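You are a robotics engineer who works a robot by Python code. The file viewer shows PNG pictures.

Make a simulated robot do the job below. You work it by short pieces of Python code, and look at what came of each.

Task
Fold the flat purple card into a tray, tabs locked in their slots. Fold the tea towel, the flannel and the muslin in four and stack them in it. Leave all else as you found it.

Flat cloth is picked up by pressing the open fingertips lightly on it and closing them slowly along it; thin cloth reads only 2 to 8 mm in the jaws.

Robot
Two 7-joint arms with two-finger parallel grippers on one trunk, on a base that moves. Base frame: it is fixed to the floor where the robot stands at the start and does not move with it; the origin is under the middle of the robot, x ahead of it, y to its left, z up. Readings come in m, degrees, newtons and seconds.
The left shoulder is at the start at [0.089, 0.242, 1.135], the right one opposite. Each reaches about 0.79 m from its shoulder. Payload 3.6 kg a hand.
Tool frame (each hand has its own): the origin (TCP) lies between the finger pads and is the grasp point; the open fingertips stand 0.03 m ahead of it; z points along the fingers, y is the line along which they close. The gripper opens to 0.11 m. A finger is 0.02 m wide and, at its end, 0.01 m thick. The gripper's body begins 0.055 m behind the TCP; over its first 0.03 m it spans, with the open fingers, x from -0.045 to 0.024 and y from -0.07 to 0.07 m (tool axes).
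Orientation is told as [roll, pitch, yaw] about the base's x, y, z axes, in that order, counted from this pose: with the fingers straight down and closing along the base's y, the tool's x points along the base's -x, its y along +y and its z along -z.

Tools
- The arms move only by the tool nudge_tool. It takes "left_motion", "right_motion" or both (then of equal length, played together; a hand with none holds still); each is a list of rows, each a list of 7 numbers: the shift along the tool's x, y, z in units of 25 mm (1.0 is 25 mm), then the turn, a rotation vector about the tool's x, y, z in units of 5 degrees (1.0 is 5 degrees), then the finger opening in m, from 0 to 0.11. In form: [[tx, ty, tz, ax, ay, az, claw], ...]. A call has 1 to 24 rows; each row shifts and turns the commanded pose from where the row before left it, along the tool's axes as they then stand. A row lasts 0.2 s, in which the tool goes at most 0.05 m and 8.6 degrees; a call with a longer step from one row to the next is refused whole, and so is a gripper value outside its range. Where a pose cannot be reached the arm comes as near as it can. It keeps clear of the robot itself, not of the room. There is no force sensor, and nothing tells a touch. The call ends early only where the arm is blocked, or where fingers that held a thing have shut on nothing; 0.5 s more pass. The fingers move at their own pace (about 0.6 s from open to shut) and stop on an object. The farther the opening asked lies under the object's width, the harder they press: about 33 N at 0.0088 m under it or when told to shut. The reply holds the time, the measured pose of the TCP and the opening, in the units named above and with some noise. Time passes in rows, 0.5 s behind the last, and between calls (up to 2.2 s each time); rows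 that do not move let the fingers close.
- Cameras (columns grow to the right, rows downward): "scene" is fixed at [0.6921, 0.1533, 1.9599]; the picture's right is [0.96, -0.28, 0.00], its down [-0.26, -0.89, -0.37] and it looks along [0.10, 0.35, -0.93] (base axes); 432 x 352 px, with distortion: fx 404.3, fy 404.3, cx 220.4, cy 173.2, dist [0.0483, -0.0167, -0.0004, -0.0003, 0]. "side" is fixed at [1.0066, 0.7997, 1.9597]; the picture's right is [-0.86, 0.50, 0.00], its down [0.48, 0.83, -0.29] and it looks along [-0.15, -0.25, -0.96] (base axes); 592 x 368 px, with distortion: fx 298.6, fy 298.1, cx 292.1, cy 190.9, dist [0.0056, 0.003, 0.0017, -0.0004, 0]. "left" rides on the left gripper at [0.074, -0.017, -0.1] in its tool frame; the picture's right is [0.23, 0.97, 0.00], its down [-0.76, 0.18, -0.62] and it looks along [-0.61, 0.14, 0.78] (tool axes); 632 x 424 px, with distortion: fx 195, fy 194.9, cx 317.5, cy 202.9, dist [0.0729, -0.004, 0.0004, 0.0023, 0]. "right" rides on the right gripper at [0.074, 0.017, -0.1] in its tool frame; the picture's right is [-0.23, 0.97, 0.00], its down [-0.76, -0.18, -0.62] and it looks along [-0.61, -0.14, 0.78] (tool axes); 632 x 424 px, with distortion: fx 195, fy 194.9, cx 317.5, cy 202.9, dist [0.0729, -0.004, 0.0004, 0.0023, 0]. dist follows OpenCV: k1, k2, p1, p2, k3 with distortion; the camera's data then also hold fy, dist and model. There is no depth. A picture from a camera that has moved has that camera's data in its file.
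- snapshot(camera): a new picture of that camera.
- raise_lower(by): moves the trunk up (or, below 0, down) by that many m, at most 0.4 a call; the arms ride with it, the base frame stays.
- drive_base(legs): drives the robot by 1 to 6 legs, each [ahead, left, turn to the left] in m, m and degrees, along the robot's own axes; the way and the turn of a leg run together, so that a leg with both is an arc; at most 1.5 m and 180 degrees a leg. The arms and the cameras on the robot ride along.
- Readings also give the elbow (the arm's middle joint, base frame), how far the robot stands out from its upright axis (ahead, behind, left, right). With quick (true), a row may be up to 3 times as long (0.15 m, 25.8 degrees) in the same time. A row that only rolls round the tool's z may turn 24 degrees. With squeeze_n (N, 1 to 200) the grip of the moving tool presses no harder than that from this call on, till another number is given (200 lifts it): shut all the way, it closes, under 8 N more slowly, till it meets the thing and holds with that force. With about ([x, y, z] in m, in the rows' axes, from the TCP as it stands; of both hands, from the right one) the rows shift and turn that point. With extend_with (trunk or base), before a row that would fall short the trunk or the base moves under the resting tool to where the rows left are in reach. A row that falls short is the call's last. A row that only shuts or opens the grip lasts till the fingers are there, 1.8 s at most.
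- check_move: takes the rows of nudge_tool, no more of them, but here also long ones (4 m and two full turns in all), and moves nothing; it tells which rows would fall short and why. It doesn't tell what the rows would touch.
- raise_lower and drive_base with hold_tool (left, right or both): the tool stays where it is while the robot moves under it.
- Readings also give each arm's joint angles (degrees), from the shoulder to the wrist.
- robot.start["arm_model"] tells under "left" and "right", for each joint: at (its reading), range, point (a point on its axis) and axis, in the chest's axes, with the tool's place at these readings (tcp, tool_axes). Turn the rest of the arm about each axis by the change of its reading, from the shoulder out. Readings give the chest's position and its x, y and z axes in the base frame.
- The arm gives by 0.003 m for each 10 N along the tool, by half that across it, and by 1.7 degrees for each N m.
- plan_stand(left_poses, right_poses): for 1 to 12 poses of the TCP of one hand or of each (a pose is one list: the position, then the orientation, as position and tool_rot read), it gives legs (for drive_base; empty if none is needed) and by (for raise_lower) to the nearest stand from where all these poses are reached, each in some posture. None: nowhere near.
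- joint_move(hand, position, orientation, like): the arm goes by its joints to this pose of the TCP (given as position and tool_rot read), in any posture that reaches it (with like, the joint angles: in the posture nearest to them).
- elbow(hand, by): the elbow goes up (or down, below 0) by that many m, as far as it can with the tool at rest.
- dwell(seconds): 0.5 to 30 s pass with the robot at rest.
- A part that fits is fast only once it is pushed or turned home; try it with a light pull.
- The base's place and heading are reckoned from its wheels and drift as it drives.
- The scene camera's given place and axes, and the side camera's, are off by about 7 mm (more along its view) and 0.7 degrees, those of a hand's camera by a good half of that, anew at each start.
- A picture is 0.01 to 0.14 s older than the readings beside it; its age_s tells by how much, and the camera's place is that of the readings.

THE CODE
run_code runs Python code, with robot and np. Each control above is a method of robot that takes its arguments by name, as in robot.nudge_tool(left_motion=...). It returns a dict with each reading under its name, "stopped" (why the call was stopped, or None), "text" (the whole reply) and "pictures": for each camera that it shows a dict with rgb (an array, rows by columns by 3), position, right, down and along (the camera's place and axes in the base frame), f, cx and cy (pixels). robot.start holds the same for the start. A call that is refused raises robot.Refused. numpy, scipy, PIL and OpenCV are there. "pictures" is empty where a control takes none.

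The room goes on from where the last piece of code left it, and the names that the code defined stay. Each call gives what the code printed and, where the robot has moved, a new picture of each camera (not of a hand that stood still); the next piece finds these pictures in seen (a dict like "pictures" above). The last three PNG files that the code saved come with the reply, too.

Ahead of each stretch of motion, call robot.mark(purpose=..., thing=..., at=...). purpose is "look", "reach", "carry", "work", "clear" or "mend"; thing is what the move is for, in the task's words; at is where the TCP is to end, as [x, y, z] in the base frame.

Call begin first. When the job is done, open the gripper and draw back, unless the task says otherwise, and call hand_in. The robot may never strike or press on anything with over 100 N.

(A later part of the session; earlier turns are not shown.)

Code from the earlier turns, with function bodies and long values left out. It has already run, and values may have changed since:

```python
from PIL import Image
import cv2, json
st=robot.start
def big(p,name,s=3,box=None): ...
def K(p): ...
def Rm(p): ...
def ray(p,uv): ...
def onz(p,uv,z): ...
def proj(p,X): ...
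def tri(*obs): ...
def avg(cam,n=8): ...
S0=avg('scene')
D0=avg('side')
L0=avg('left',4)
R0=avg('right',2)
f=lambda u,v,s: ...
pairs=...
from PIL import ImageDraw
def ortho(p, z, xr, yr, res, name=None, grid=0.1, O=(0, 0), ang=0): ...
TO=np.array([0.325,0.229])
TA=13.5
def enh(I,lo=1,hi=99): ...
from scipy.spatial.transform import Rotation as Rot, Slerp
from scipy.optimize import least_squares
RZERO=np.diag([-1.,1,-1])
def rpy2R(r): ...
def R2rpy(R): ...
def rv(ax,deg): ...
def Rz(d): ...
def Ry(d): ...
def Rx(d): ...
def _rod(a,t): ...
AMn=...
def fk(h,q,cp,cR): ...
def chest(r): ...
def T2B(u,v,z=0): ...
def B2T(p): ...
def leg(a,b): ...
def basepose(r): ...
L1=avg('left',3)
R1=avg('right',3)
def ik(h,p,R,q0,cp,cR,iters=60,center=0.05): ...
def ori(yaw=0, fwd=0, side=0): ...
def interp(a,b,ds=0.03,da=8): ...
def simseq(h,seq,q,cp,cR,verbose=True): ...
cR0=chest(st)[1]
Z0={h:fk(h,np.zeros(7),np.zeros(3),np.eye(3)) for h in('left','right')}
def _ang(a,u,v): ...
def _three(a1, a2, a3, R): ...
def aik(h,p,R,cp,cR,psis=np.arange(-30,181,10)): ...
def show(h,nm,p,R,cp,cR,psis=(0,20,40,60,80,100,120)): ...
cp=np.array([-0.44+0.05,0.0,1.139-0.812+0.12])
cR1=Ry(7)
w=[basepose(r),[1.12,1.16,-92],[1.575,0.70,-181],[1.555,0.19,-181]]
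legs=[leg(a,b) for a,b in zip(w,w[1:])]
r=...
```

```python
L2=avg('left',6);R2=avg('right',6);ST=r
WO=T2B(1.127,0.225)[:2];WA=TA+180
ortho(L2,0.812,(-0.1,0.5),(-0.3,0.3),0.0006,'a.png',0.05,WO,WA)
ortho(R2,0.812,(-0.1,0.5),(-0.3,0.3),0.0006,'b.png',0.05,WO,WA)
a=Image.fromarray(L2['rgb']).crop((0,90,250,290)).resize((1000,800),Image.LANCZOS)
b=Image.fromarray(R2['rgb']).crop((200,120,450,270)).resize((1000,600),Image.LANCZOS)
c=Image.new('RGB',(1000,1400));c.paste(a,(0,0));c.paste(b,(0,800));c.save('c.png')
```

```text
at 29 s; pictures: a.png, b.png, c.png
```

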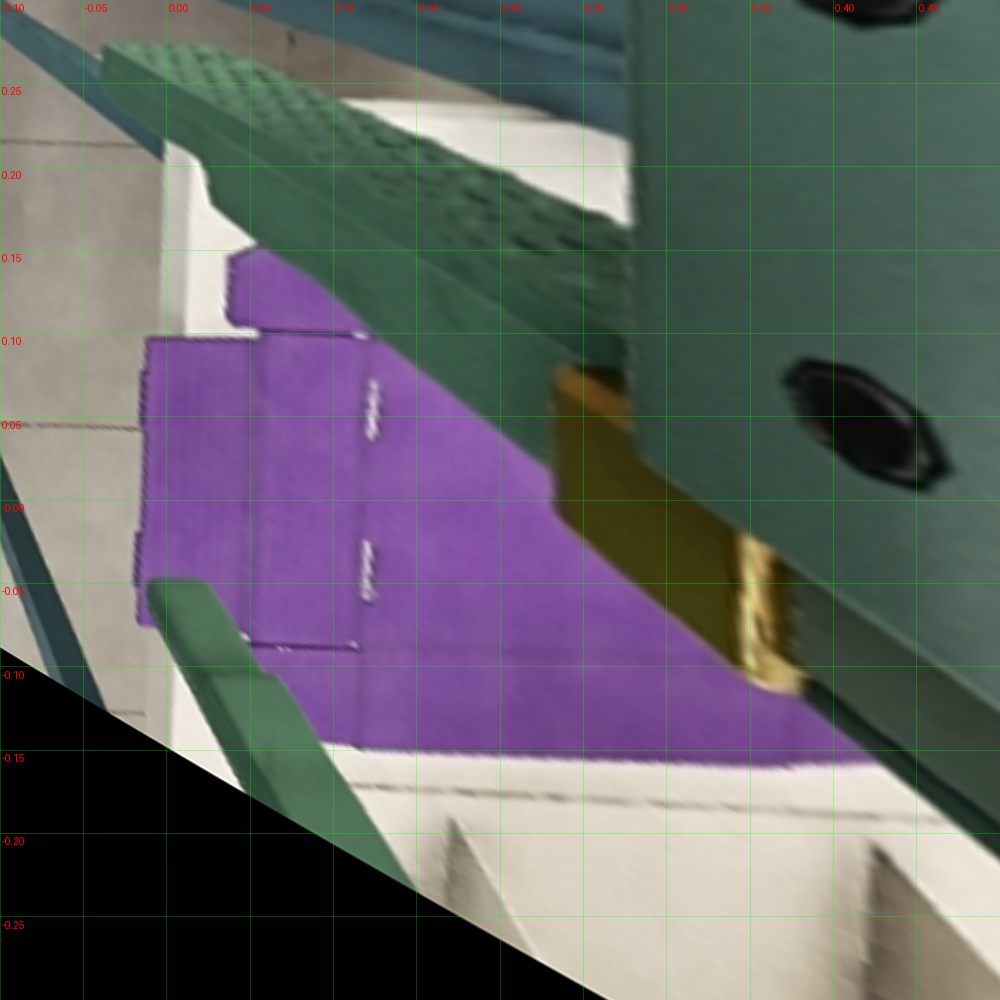

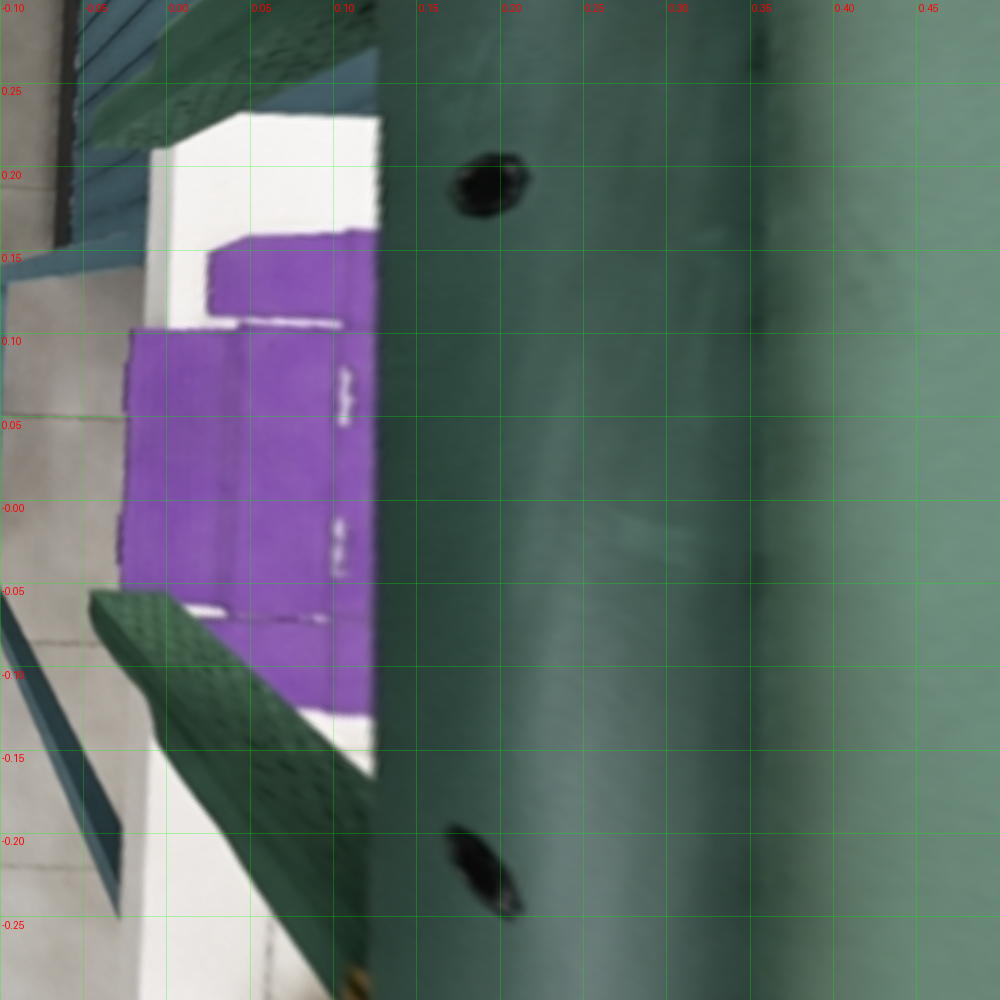

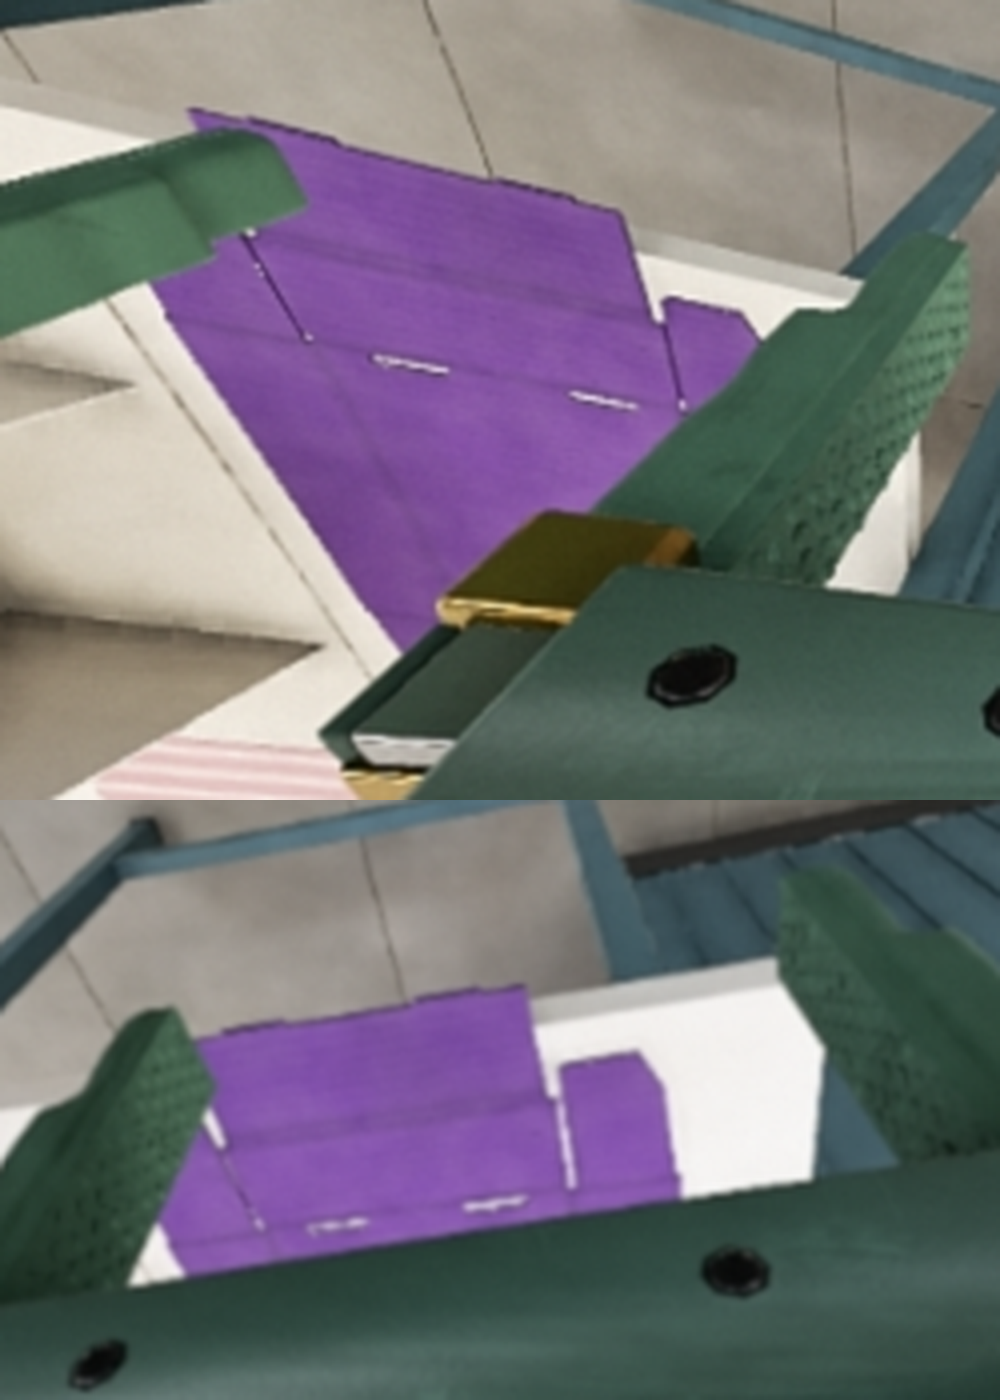

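```python
def toolpose(r,h): return np.array(r[h+'_position']),rpy2R(r[h+'_tool_rot'])
def overlay(p,segs,s=3,box=None,name=None,col=(255,255,0)):
    box=box or (0,0,p['rgb'].shape[1],p['rgb'].shape[0])
    im=Image.fromarray(p['rgb']).crop(box);im=im.resize((int(im.width*s),int(im.height*s)),Image.BICUBIC);d=ImageDraw.Draw(im)
    for sg in segs:
        sg=np.array(sg,float);P=np.vstack([np.linspace(a,b,8) for a,b in zip(sg,sg[1:])]) if len(sg)>1 else sg
        if ((P-p['position'])@p['along']).min()<0.01: continue
        uv=(proj(p,P)-box[:2]+.5)*s-.5
        if len(uv)>1:d.line([tuple(x) for x in uv],fill=col,width=1)
        else:d.ellipse([uv[0,0]-3,uv[0,1]-3,uv[0,0]+3,uv[0,1]+3],outline=col)
    if name:im.save(name)
    return im
def fingers(p,R,w):
    o=[]
    for s in(1,-1):
        y=s*w/2;y2=s*(w/2+0.01)
        o+=[[(.01,y,-.03),(.01,y,.03),(-.01,y,.03),(-.01,y,-.03)],[(.01,y,.03),(.01,y2,.03),(.01,y2,0)]]
    return [np.array(a)@R.T+p for a in o]
def stack(ims,name,horiz=False):
    W=sum(i.width for i in ims) if horiz else max(i.width for i in ims);H=max(i.height for i in ims) if horiz else sum(i.height for i in ims)
    c=Image.new('RGB',(W,H));o=0
    for i in ims:
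        c.paste(i,(o,0) if horiz else (0,o));o+=i.width if horiz else i.height
    c.save(name)
def gam(p,g=0.6):
    q=dict(p);q['rgb']=(255*(p['rgb']/255.)**g).astype(np.uint8);return q
for h,P in(('left',L2),('right',R2)):
    p,R=toolpose(ST,h);print(h,R.T@(P['position']-p),(Rm(P)@R).round(4))
overlay(gam(L2),fingers(*toolpose(ST,'left'),0.11),5,(170,130,460,280),'a.png')
overlay(gam(R2),fingers(*toolpose(ST,'right'),0.11),5,(180,120,470,270),'b.png')
```

```text
left [ 0.0752 -0.0169 -0.0997] [[ 0.2267  0.9739  0.0002]
 [-0.761   0.1773 -0.624 ]
 [-0.6077  0.1413  0.7815]]
right [ 0.0732  0.0169 -0.1001] [[-0.228   0.9737  0.001 ]
 [-0.7615 -0.1776 -0.6233]
 [-0.6067 -0.1428  0.7819]]
at 29 s; pictures: a.png, b.png
```

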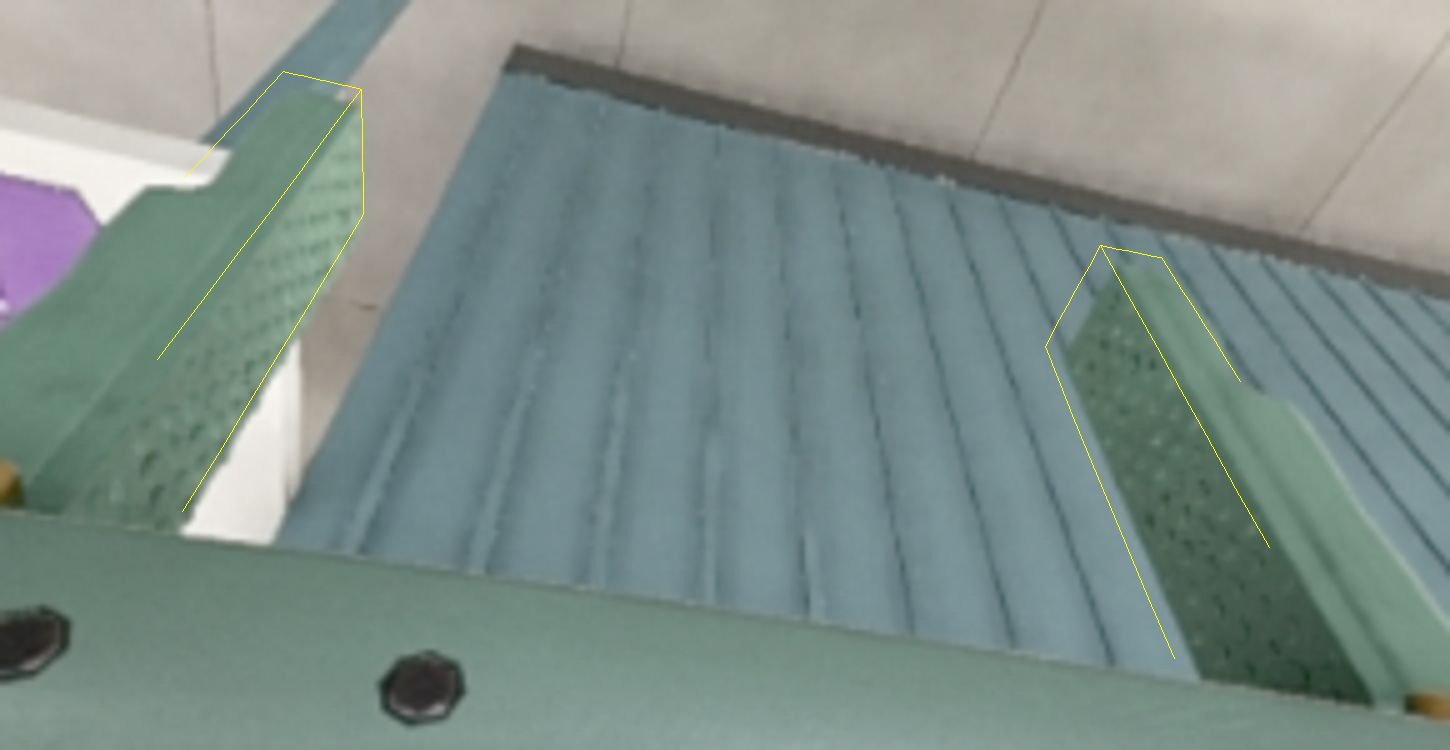

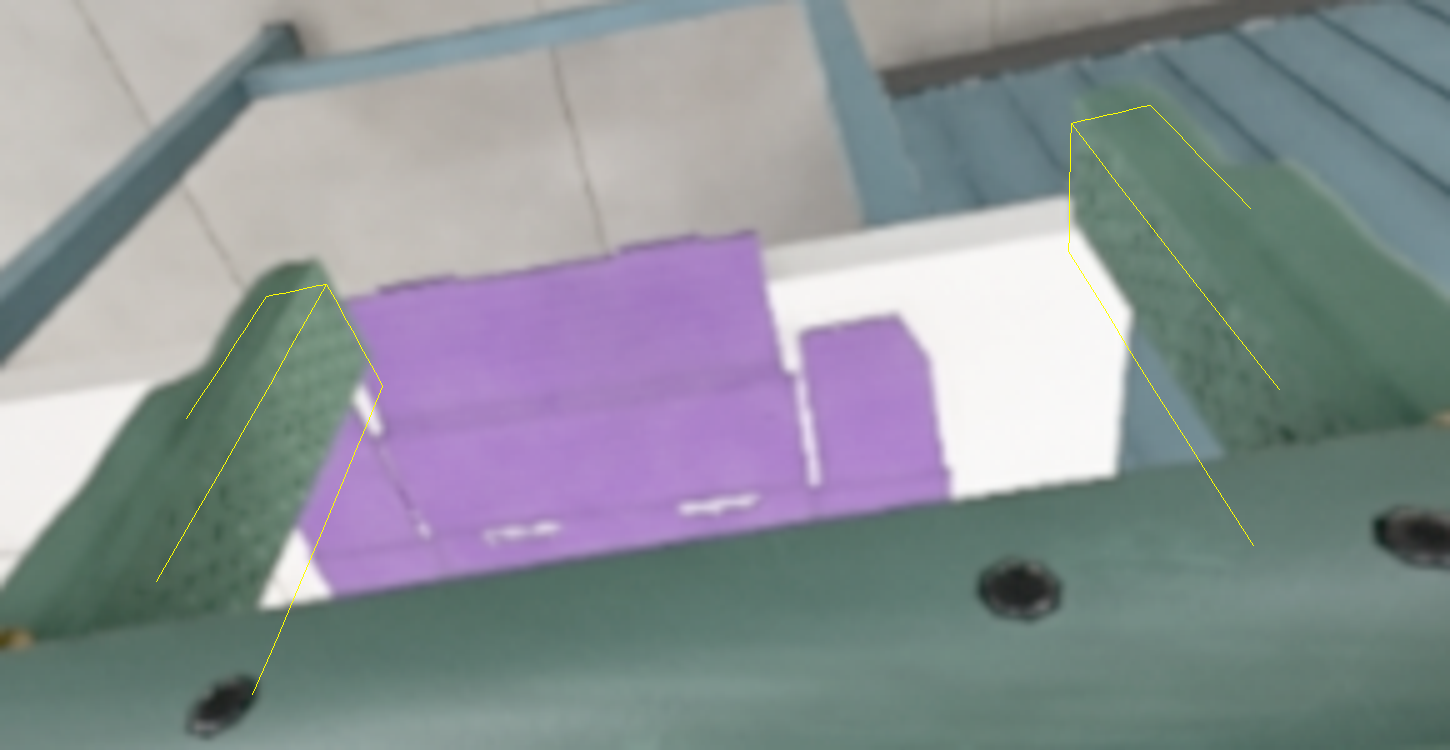

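```python
from scipy import ndimage as ndi
def px(u,v,s,o=(0,0)): return np.array([(u+.5)/s-.5+o[0],(v+.5)/s-.5+o[1]])
def fproj(pos,Rc,p,X):
    Xc=(np.atleast_2d(X)-pos)@Rc.T;x=Xc[:,0]/Xc[:,2];y=Xc[:,1]/Xc[:,2];k1,k2,p1,p2,k3=p['dist'];r2=x*x+y*y;q=1+k1*r2+k2*r2**2
    return np.c_[p['f']*(x*q+2*p1*x*y+p2*(r2+2*x*x))+p['cx'],p['fy']*(y*q+p1*(r2+2*y*y)+2*p2*x*y)+p['cy']]
def blob(p,uv,rad=13):
    g=p['rgb'][...,1].astype(float);u,v=map(int,uv);s=g[v-rad:v+rad+1,u-rad:u+rad+1];bg=np.percentile(s,70);m=ndi.binary_fill_holes(s<0.62*bg)
    lab,n=ndi.label(m);m=lab==lab[rad,rad];yy,xx=np.nonzero(m);return np.array([xx.mean()+u-rad,yy.mean()+v-rad])
scr={'left':[blob(L0,x) for x in[(173,259),(254,267),(416,289),(477,299)]],'right':[blob(R0,x) for x in[(166,271),(224,261),(384,238),(466,228)]]};print(scr)
tips={'left':[px(*a,5,(170,130)) for a in[(358,100),(362,222),(1124,262),(1066,358)]],'right':[px(*a,5,(180,120)) for a in[(318,260),(366,356),(1075,102),(1070,220)]]}
# floor joints
def findlines(p,segs,win=5,thr=3.0):
    g=ndi.gaussian_filter(p['rgb'].astype(float).mean(-1),0.6);c=ndi.gaussian_filter(p['rgb'].astype(float),(1,1,0));out=[];H,W=g.shape
    for id_,X,dX in segs:
        Xc=Rm(p)@(X-p['position'])
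        if Xc[2]<0.2 or np.hypot(*Xc[:2])/Xc[2]>2:continue
        a,b=fproj(p['position'],Rm(p),p,[X,X+dX*0.01]);t=(b-a)/np.linalg.norm(b-a);n=np.array([-t[1],t[0]])
        if not(12<a[0]<W-12 and 12<a[1]<H-12):continue
        s=np.arange(-win-3,win+3.01,0.25);G=a[None,None]+s[:,None,None]*n+np.arange(-4,5)[None,:,None]*t
        pr=ndi.map_coordinates(g,[G[...,1],G[...,0]],order=1).mean(1)
        col=np.stack([ndi.map_coordinates(c[...,k],[G[...,1],G[...,0]],order=1) for k in range(3)],-1).reshape(-1,3)
        if (col[:,0]-col[:,2]).min()<1 or (col[:,0]-col[:,2]).max()>32 or (col[:,0]-col[:,1]).min()<-2 or np.ptp(col[:,0])>55:continue
        d=np.minimum(pr[:-20],pr[20:])-pr[10:-10];i=d.argmax()
        if d[i]<thr or i<3 or i>len(d)-4:continue
        dd=(pr[:-20]+pr[20:])/2-pr[10:-10];w=np.clip(dd[i-3:i+4]-dd[i-3:i+4].min(),0,None);ss=(w@s[10:-10][i-3:i+4])/w.sum()
        out.append((id_,a+ss*n))
    return out
eu=T2B(1,0)-T2B(0,0);ev=T2B(0,1)-T2B(0,0)
segs=[((0,i),T2B(0.432+0.822*i,v),ev) for i in range(-2,4) for v in np.arange(-1.5,2.4,0.06)]+[((1,j),T2B(u,0.345+0.492*j),eu) for j in range(-4,5) for u in np.arange(-1.1,2.8,0.06)]
views={'S0':(S0,'scene',0),'D0':(D0,'side',0),'L0':(L0,'left',0),'R0':(R0,'right',0),'L1':(L1,'left',1),'R1':(R1,'right',1),'L2':(L2,'left',2),'R2':(R2,'right',2)}
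FL={k:findlines(v[0],segs,8) for k,v in views.items()};print({k:len(v) for k,v in FL.items()})
ims=[]
for k,v in views.items():
    im=Image.fromarray(v[0]['rgb']);d=ImageDraw.Draw(im)
    for i,uv in FL[k]:d.ellipse([uv[0]-1,uv[1]-1,uv[0]+1,uv[1]+1],fill=(255,0,0) if i[0] else(0,0,255))
    ims.append(im)
c=Image.new('RGB',(1264,424*4))
for i,im in enumerate(ims):c.paste(im,(632*(i%2),424*(i//2)))
c.save('a.png')
```

```text
{'left': [array([172.7309, 258.3775]), array([254.0195, 267.1317]), array([415.029 , 289.2246]), array([475.5083, 298.8917])], 'right': [array([165.303 , 270.0707]), array([224.5727, 260.4909]), array([383.2387, 237.529 ]), array([464.7991, 227.2617])]}
{'S0': 47, 'D0': 152, 'L0': 21, 'R0': 47, 'L1': 139, 'R1': 107, 'L2': 76, 'R2': 75}
at 29 s; pictures: a.png
```

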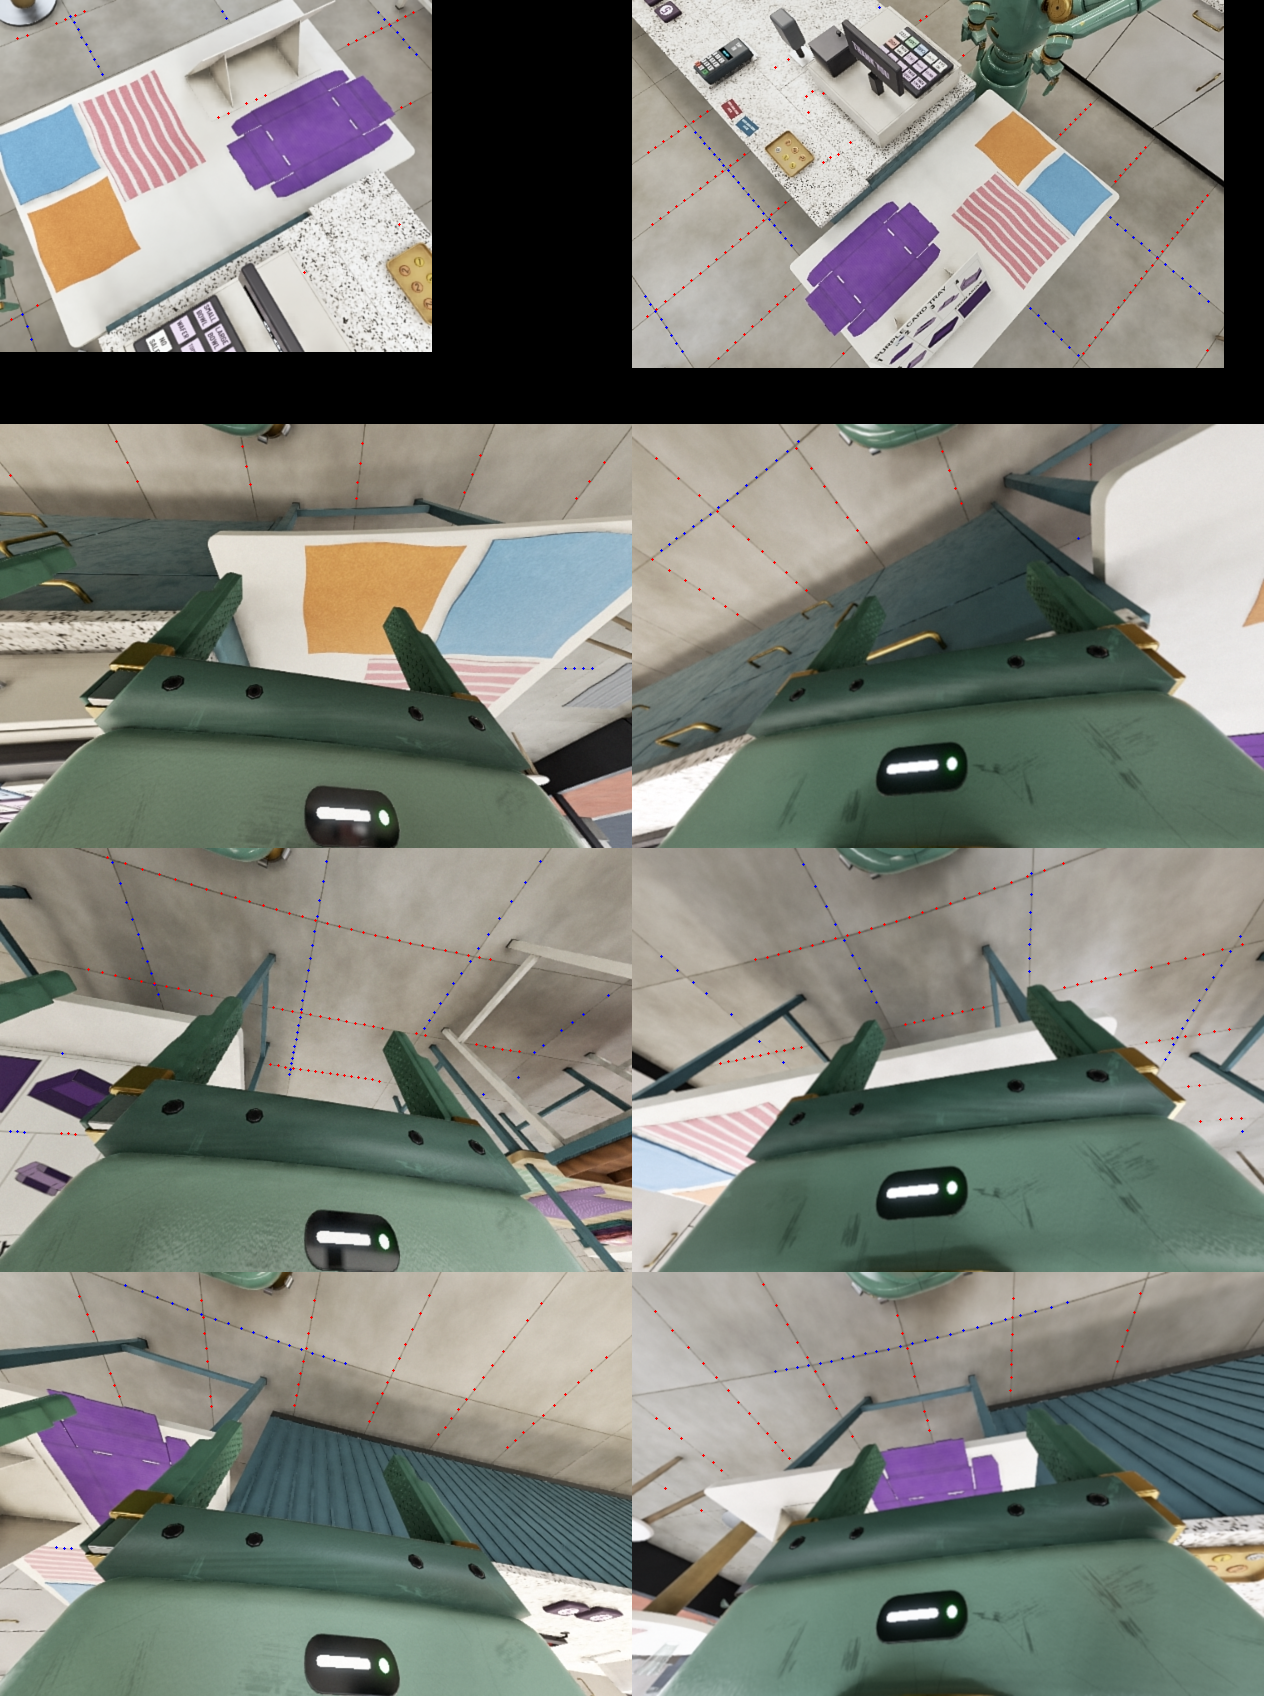

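```python
def o2px(p,a,b,x0=0.55,y1=0.46,res=0.0005): return proj(p,T2B(x0+a*res,y1-b*res,0.812))[0]
PT={}
for k in['or1','or2','or3','or4','bl1','bl2','bl3','tt1','tt2']: PT[k]={'S0':px(*pairs[k][0],3),'D0':px(*pairs[k][1],2.5)}
for k,a in{'or1':(611,244),'or2':(616,459),'or4':(934,244),'bl1':(987,233),'bl3':(1103,468)}.items():PT[k]['L0']=px(*a,2)
for k,a,b,l,rr in[('inR',(1208,299),(1200,299),(188,109),None),('inL',(1208,642),(1201,637),(622,212),(757,231)),('slR',(931,374),(927,375),(411,364),(523,532)),('slL',(931,568),(928,567),(604,401),(720,504)),('earL',(1112,662),(1107,657),(665,297),(800,332)),('fsR',(425,373),(428,378),None,None),('fsL',(425,567),(429,569),None,None),('fiR',(153,300),(160,311),None,None),('fiL',(153,640),(163,644),None,None)]:
    PT[k]={'S0':o2px(S0,*a),'D0':o2px(D0,*b)}
    if l:PT[k]['L2']=px(*l,4,(0,90))
    if rr:PT[k]['R2']=px(*rr,5,(180,120))
pk=list(PT);cams=['scene','side','left','right']
NOM={'left':(np.array([0.074,-0.017,-0.1]),Rot.from_matrix([[0.2267,0.9739,0],[-0.761,0.1773,-0.624],[-0.6077,0.1413,0.7815]]).as_matrix()),'right':(np.array([0.074,0.017,-0.1]),Rot.from_matrix([[-0.2267,0.9739,0],[-0.761,-0.1773,-0.624],[-0.6077,-0.1413,0.7815]]).as_matrix())}
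def corr(pos,Rc,e): return pos+Rc.T@e[:3],Rot.from_rotvec(e[3:]).as_matrix()@Rc
NRM={k:np.array([np.r_[cv2.undistortPoints(np.array([[uv]]),K(views[k][0]),views[k][0]['dist'])[0,0],1] for i,uv in FL[k]]) for k in views}
SC={0:np.zeros(3),1:np.array([0.9,1.56,0]),2:np.array([1.82,0.79,0])}
def unpack(x):
    d={};i=0
    for n,m in[('cam',24),('stand',6),('view',36),('tile',5),('zt',1),('pts',2*len(pk)),('scr',4),('tip',3)]:d[n]=x[i:i+m];i+=m
    return d
def vpose(k,d):
    p,c,s=views[k];pos,Rc=corr(p['position'],Rm(p),d['cam'][6*cams.index(c):][:6])
    if c in NOM:
        j=list(views).index(k)-2;pos,Rc=corr(pos,Rc,d['view'][6*j:6*j+6])
    if s:
        e=d['stand'][3*s-3:3*s];Q=_rod(np.array([0,0,1.]),e[2]);pos=SC[s]+Q@(pos-SC[s])+[e[0],e[1],0];Rc=Rc@Q.T
    return pos,Rc
def res(x,verb=False):
    d=unpack(x);o=[];VP={k:vpose(k,d) for k in views};a,u0,du,v0,dv=d['tile'];E=np.array([[np.cos(a),np.sin(a),0],[-np.sin(a),np.cos(a),0]])
    for k in views:
        pos,Rc=VP[k];ids=np.array([i for i,_ in FL[k]]);off=np.where(ids[:,0]==0,u0+du*ids[:,1],v0+dv*ids[:,1])
        P0=np.r_[TO,0]+E[ids[:,0]]*off[:,None];n=np.cross(P0-pos,E[1-ids[:,0]])@Rc.T
        e=(n*NRM[k]).sum(1)/np.hypot(n[:,0],n[:,1])*views[k][0]['f'];o.append(e/0.5)
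        if verb:print(k,np.median(np.abs(e)).round(2),end='; ')
    for j,k in enumerate(pk):
        X=np.r_[d['pts'][2*j:2*j+2],d['zt'][0]]
        for v,uv in PT[k].items():
            e=fproj(*VP[v],views[v][0],X)[0]-uv;o.append(e/0.4)
            if verb and np.abs(e).max()>0.7:print(k,v,e.round(1),end=' ')
    sx,sz,y1,y2=d['scr'];tx,tz,ty=d['tip']
    for h in NOM:
        pos,Rc=corr(*NOM[h],d['cam'][6*cams.index(h):][:6])
        e=fproj(pos,Rc,L0,[(sx,y,sz) for y in(-y1,-y2,y2,y1)])-scr[h];o.append(e.ravel()/0.5)
        e2=fproj(pos,Rc,L0,[(s2*tx,s*(0.055+ty),tz) for s in(-1,1) for s2 in(1,-1)])-tips[h];o.append(e2.ravel()/0.5)
        if verb:print('\n',h,e.round(1).ravel(),e2.round(1).ravel())
    o+=[d['cam']/np.r_[[.007,.007,.012,.012,.012,.012]*2,[.004]*3+[.007]*3,[.004]*3+[.007]*3],d['view']/np.array(([.002]*3+[.003]*3)*6),(d['tip']-[.01,.03,0])/[.001,.001,.0005]]
    return np.concatenate(o)
x0=np.r_[np.zeros(66),np.radians(13.5),0.432,0.822,0.345,0.492,0.812,np.concatenate([onz(S0,PT[k]['S0'],0.812)[:2] for k in pk]),0.024,-0.06,0.045,0.025,0.01,0.03,0]
sol=least_squares(res,x0,loss='soft_l1',x_scale=0.01);sol=least_squares(res,sol.x,loss='cauchy',f_scale=2,x_scale=0.01)
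res(sol.x,True);BA=unpack(sol.x)
for k in['cam','stand','view']:print(k);print(BA[k].reshape(-1,6 if k!='stand' else 3))
print(BA['tile'],np.degrees(BA['tile'][0]),BA['zt'],BA['scr'],BA['tip'])
for j,k in enumerate(pk):print(k,B2T(BA['pts'][2*j:2*j+2])[:2])
```

```text
S0 0.18; D0 0.1; L0 0.12; R0 0.12; L1 0.13; R1 0.13; L2 0.09; R2 0.11; or1 D0 [-0.7 -0.7] bl1 S0 [ 0.7 -0.1] bl3 L0 [-0.5 -1.5] 
 left [-0.4  0.   0.2 -0.   0.3 -0.2  0.1 -0.2] [ 0.3  0.7 -0.2  0.  -0.7  0.6 -0.1  0.2]

 right [ 0.2 -0.   0.   0.1 -0.   0.2 -0.3  0.2] [-0.6 -0.6  0.4 -0.1  0.1 -1.2  0.3 -0.2]
cam
[[ 0.0034  0.0134  0.0102  0.0001 -0.0018  0.0049]
 [-0.0069  0.0006 -0.0022 -0.0054 -0.0035 -0.0049]
 [-0.0022 -0.0042  0.0035  0.0043 -0.0069  0.0022]
 [ 0.0007  0.0043  0.0026  0.0029 -0.0011  0.007 ]]
stand
[[-0.0045  0.0052  0.0212]
 [ 0.0114  0.024   0.0367]]
view
[[ 0.0016 -0.0016  0.0011 -0.0058 -0.0016 -0.0008]
 [-0.0005  0.0013 -0.0011  0.0022  0.0005  0.0018]
 [ 0.0006 -0.0023  0.0014 -0.0011 -0.0006 -0.0005]
 [-0.0003  0.0022 -0.001   0.0048  0.0006 -0.    ]
 [ 0.0014 -0.0004  0.0014 -0.0011 -0.0035 -0.0009]
 [-0.0015  0.0012 -0.0013  0.0038  0.0015  0.0003]]
[0.2392 0.4375 0.8187 0.3456 0.4896] 13.706856574228297 [0.8004] [ 0.0218 -0.062   0.0462  0.0254] [0.0093 0.0297 0.0002]
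or1 [0.0082 0.1423]
or2 [0.2535 0.1378]
or3 [0.2597 0.3868]
or4 [0.0148 0.3911]
bl1 [0.0081 0.4249]
bl2 [0.2528 0.4216]
bl3 [0.2597 0.6729]
tt1 [0.5434 0.2835]
tt2 [0.5512 0.663 ]
inR [1.1527 0.3013]
inL [1.1535 0.1294]
slR [1.0154 0.2633]
slL [1.0157 0.1667]
earL [1.1053 0.1188]
fsR [0.7623 0.263 ]
fsL [0.7626 0.1662]
fiR [0.6265 0.2982]
fiL [0.6271 0.129 ]
at 29 s; pictures: none, as the robot has not moved
```

```python
CE={c:BA['cam'][6*i:6*i+6].copy() for i,c in enumerate(cams)}
def H(R,t): M=np.eye(4);M[:3,:3]=R;M[:3,3]=t;return M
ZT=0.799
G={}
G['T_W']=H(Rz(193.6),T2B(1.127,0.215,ZT))   # work frame in the true room
e=BA['stand'][3:];Q=Rz(np.degrees(e[2]));G['T_O']=H(Q,SC[2]-Q@SC[2]+[e[0],e[1],0])  # odometry frame in the true room
def W_O(): return np.linalg.inv(G['T_W'])@G['T_O']
def toW(p,cam):
    pos,Rc=corr(np.array(p['position']),Rm(p),CE[cam]);M=W_O() if cam in NOM else np.linalg.inv(G['T_W'])
    q=dict(p);q['position']=M[:3,:3]@pos+M[:3,3];q['right'],q['down'],q['along']=Rc@M[:3,:3].T;q['cam']=cam;return q
def pic(cam,n=4):
    ps=[robot.snapshot(camera=cam)['pictures'][cam] for i in range(n)];p=dict(ps[-1])
    p['rgb']=np.mean([q['rgb'] for q in ps],0).round().astype(np.uint8)
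    for k in('position','right','down','along'):p[k]=np.mean([q[k] for q in ps],0)
    return toW(p,cam)
def poseW(r,h):
    p,R=toolpose(r,h);M=W_O();return M[:3,:3]@p+M[:3,3],M[:3,:3]@R
def chestW(r):
    p,R=chest(r);M=W_O();return M[:3,:3]@p+M[:3,3],M[:3,:3]@R
def W2O(p):
    M=np.linalg.inv(W_O());return [round(float(x),4) for x in M[:3,:3]@np.array(p,float)+M[:3,3]]
for h in NOM:print(h,poseW(ST,h)[0],R2rpy(poseW(ST,h)[1]))
print(chestW(ST))
ims=[ortho(toW(p,c),0.001,(-0.1,0.55),(-0.25,0.27),0.001,None,0.05) for p,c in((S0,'scene'),(D0,'side'),(L2,'left'),(R2,'right'))]
c=Image.new('RGB',(1300,1040))
for i,im in enumerate(ims):c.paste(im,(650*(i%2),520*(i//2)))
c.save('a.png')
rr=robot.snapshot(camera='left');print(rr['text'])
```

```text
left [-0.2115  0.3977  0.3325] [-0.4     0.1     1.8027]
right [-0.1338  0.0829  0.2279] [0.1    0.2    2.1027]
(array([-0.4364,  0.0054,  0.4392]), array([[ 0.9936, -0.0383,  0.1059],
       [ 0.038 ,  0.9993,  0.0043],
       [-0.106 , -0.0002,  0.9944]]))
taken
at 29 s; pictures: a.png
```

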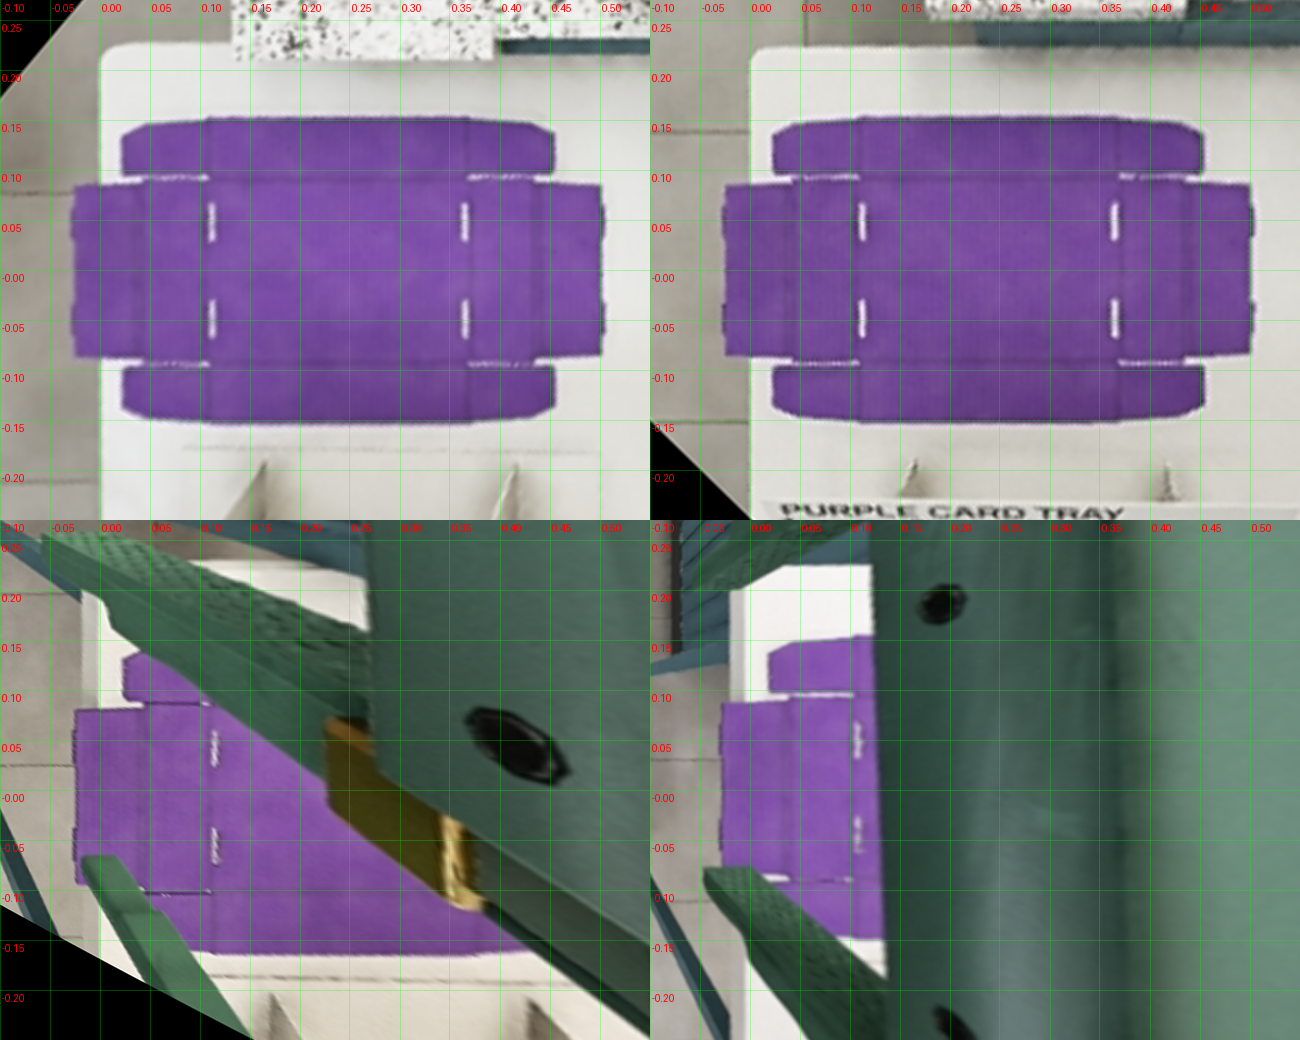

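```python
A3=lambda *a:np.array(a if len(a)>1 else a[0],float)
CMD={h:[*poseW(ST,h),0.11] for h in NOM};LAST={'r':ST}
def slerp(Ra,Rb,t): return Ra@Rot.from_rotvec(Rot.from_matrix(Ra.T@Rb).as_rotvec()*t).as_matrix()
def rang(Ra,Rb): return np.degrees(Rot.from_matrix(Ra.T@Rb).magnitude())
def curve(h,wps,n=None,ds=0.035,da=7.5,blend=0.0,ease=True,start=None):
    # wps: (p,R,w); None keeps the last value. Returns one pose per row.
    P=[list(start or CMD[h])]
    for w in wps:P.append([P[-1][0] if w[0] is None else A3(w[0]),P[-1][1] if w[1] is None else w[1],P[-1][2] if w[2] is None else w[2]])
    L=np.array([max(np.linalg.norm(b[0]-a[0])/ds,rang(a[1],b[1])/da,1e-3) for a,b in zip(P,P[1:])]);S=np.r_[0,np.cumsum(L)]
    if n is None:n=int(np.ceil(S[-1]*(1.0 if not ease else 1.0)+(1 if ease else 0)-1e-6))
    n=max(n,1)
    v=np.ones(n)
    if ease and n>2:v[0]=v[-1]=0.5
    ss=np.cumsum(v)/v.sum()*S[-1]
    def at(s):
        i=min(max(np.searchsorted(S,s)-1,0),len(L)-1);t=(s-S[i])/L[i];a,b=P[i],P[i+1]
        return [a[0]+(b[0]-a[0])*t,slerp(a[1],b[1],t),a[2]+(b[2]-a[2])*t]
    out=[]
    for s in ss:
        q=at(s);b=min(blend,s,S[-1]-s)
        if b>1e-6:
            qs=[at(x) for x in np.linspace(s-b,s+b,9)];q=[np.mean([x[0] for x in qs],0),Rot.from_matrix([x[1] for x in qs]).mean().as_matrix(),q[2]]
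        out.append(q)
    return out
def torows(h,poses,start=None):
    p,R,_=start or CMD[h];rows=[]
    for q,Q,w in poses:
        rows.append([float(x) for x in np.r_[R.T@(q-p)/0.025,np.degrees(Rot.from_matrix(R.T@Q).as_rotvec())/5,np.clip(w,0,0.11)]]);p,R=q,Q
    return rows
def _pad(d):
    n=max(len(v) for v in d.values());return {h:list(v)+[v[-1]]*(n-len(v)) for h,v in d.items()},n
def check(left=None,right=None):
    d,n=_pad({h:v for h,v in(('left',left),('right',right)) if v})
    if n>24:
        idx=np.unique(np.linspace(0,n-1,24).round().astype(int));d={h:[v[i] for i in idx] for h,v in d.items()}
    r=robot.check_move(**{h+'_motion':torows(h,v) for h,v in d.items()});print('check',n,r['text']);return r
def report(r,hs=('left','right')):
    for h in hs:
        p,R=poseW(r,h);print(' %s p'%h[0],p.round(4),'err mm',((p-CMD[h][0])*1000).round(1),'rot',np.degrees(Rot.from_matrix(R@CMD[h][1].T).as_rotvec()).round(1),'w %.4f'%r[h+'_gripper_width'],'q',np.round(r[h+'_joint angles']).astype(int))
    std=set(ST.keys());ex={k:v for k,v in r.items() if k not in std}
    if ex or r['stopped']:print(' !!',r['stopped'],ex)
def go(left=None,right=None,quiet=False,**kw):
    d,n=_pad({h:v for h,v in(('left',left),('right',right)) if v});k=int(np.ceil(n/24));m=int(np.ceil(n/k))
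    for i in range(0,n,m):
        r=robot.nudge_tool(**{h+'_motion':torows(h,v[i:i+m]) for h,v in d.items()},**kw);LAST['r']=r
        for h,v in d.items():CMD[h]=list(v[i:i+m][-1])
        bad=r['stopped'] or any('short' in k_ for k_ in r)
        if bad:print(r['text']);report(r,d);raise RuntimeError('stopped')
    if not quiet:report(r,d)
    return r
def sync(h,r=None): p,R=poseW(r or LAST['r'],h);CMD[h][0],CMD[h][1]=p,R
def mark(purpose,thing,p): robot.mark(purpose=purpose,thing=thing,at=W2O(p))
def tipz(R,w=0):  # lowest fingertip corner below the TCP
    return min((R@A3(x,y,0.03))[2] for x in(-.0093,.0093) for y in(-w/2-.008,w/2+.008))
def sim(h,poses,r=None):
    r=r or LAST['r'];cp,cR=chestW(r);out=[]
    for p,R,w in poses:
        o=[t for t in aik(h,p,R,cp,cR,np.arange(-10,141,10)) if t[2]>3 and t[1][5]<0];out.append(sorted({int(t[0]) for t in o}))
    print(h,[(o[0],o[-1]) if o else None for o in out])
RH=Rz(45)@Ry(-35)@RZERO
pH=A3(0.165,-0.03,0)-RH[:,2]*0.03;pH[2]=-tipz(RH,0.04)+0.002
RE=ori(0,45,-90);pE=A3(-0.036,0.132,0.001)
pr=curve('right',[(pH+[-0.03,-0.01,0.07],RH,0.04),(pH+[0,0,0.012],RH,0.04)],n=17,blend=2)
pl=curve('left',[(pE-RE[:,2]*0.075,RE,0.04)],n=17)
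sim('left',pl);sim('right',pr);check(pl,pr);print(pH)
```

```text
left [(70, 130), (60, 140), (50, 140), (40, 140), (40, 140), (30, 140), (20, 130), (10, 140), (0, 140), (-10, 140), (-10, 120), (-10, 120), (-10, 130), (-10, 130), (-10, 140), (-10, 140), (-10, 140)]
right [(60, 140), (60, 140), (50, 140), (50, 140), (40, 140), (20, 140), (0, 140), (0, 140), (-10, 140), (-10, 140), (-10, 140), (-10, 140), (-10, 140), (-10, 140), (-10, 140), (-10, 140), (-10, 140)]
check 17 every row is in reach
[ 0.1528 -0.0422  0.0319]
at 29 s; pictures: scene, side
```

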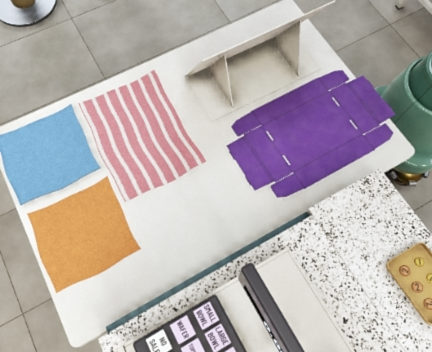

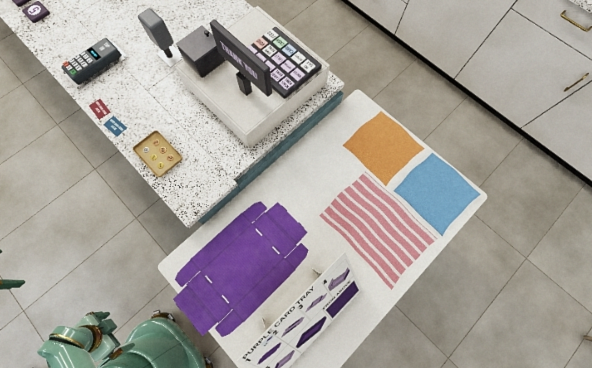

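```python
mark('reach','purple card',pH)
r=go(pl,pr);print(r['text'])
L3=pic('left');R3=pic('right');S3=pic('scene');D3=pic('side')
stack([overlay(L3,fingers(*poseW(r,'left'),0.04),2),overlay(R3,fingers(*poseW(r,'right'),0.04),2)],'a.png')
stack([ortho(p,0.001,(-0.15,0.55),(-0.25,0.27),0.001,None,0.05) for p in(S3,D3,R3)],'b.png')
```

```text
l p [-0.0889  0.1854  0.0015] err mm [0.1 0.3 0.5] rot [-0.1 -0.4  0.3] w 0.0396 q [ -8  17  -9  84 145 -53 -21]
 r p [ 0.1519 -0.0436  0.0442] err mm [-0.9 -1.5  0.3] rot [-0.2  0.3 -0.3] w 0.0399 q [  79   17 -109   59   91  -31   14]
 !! None {"left joints allow a turn about the tool's z of": [140.0, -200.0], "right joints allow a turn about the tool's z of": [190.0, -180.0]}
time_s: 32.6
left_position: [1.4795, 0.5302, 0.8005]
left_tool_rot: [-90.4, -0.2, -123.2]
left_gripper_width: 0.0396
left_joint angles: [-8.5, 17.2, -9.0, 83.5, 145.2, -52.7, -20.6]
left_elbow: [1.8901, 0.463, 0.94]
right_position: [1.1979, 0.7066, 0.8432]
right_tool_rot: [0.1, -34.7, -123.9]
right_gripper_width: 0.0399
right_joint angles: [79.0, 16.9, -108.6, 59.3, 91.1, -31.4, 14.4]
right_elbow: [1.411, 0.9999, 1.138]
left joints allow a turn about the tool's z of: [140.0, -200.0]
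right joints allow a turn about the tool's z of: [190.0, -180.0]
trunk travel left (down, up): [-0.352, 0.411]
robot x, y, heading: [1.8238, 0.7856, -166.4]
stands out: [0.66, 0.32, 0.39, 0.38]
chest position: [1.7847, 0.7763, 1.2383]
chest axes: [[-0.9662, -0.2354, -0.1052], [0.2367, -0.9716, 0.0001], [-0.1023, -0.0248, 0.9944]]
at 33 s; pictures: scene, right, left, side, a.png, b.png
```

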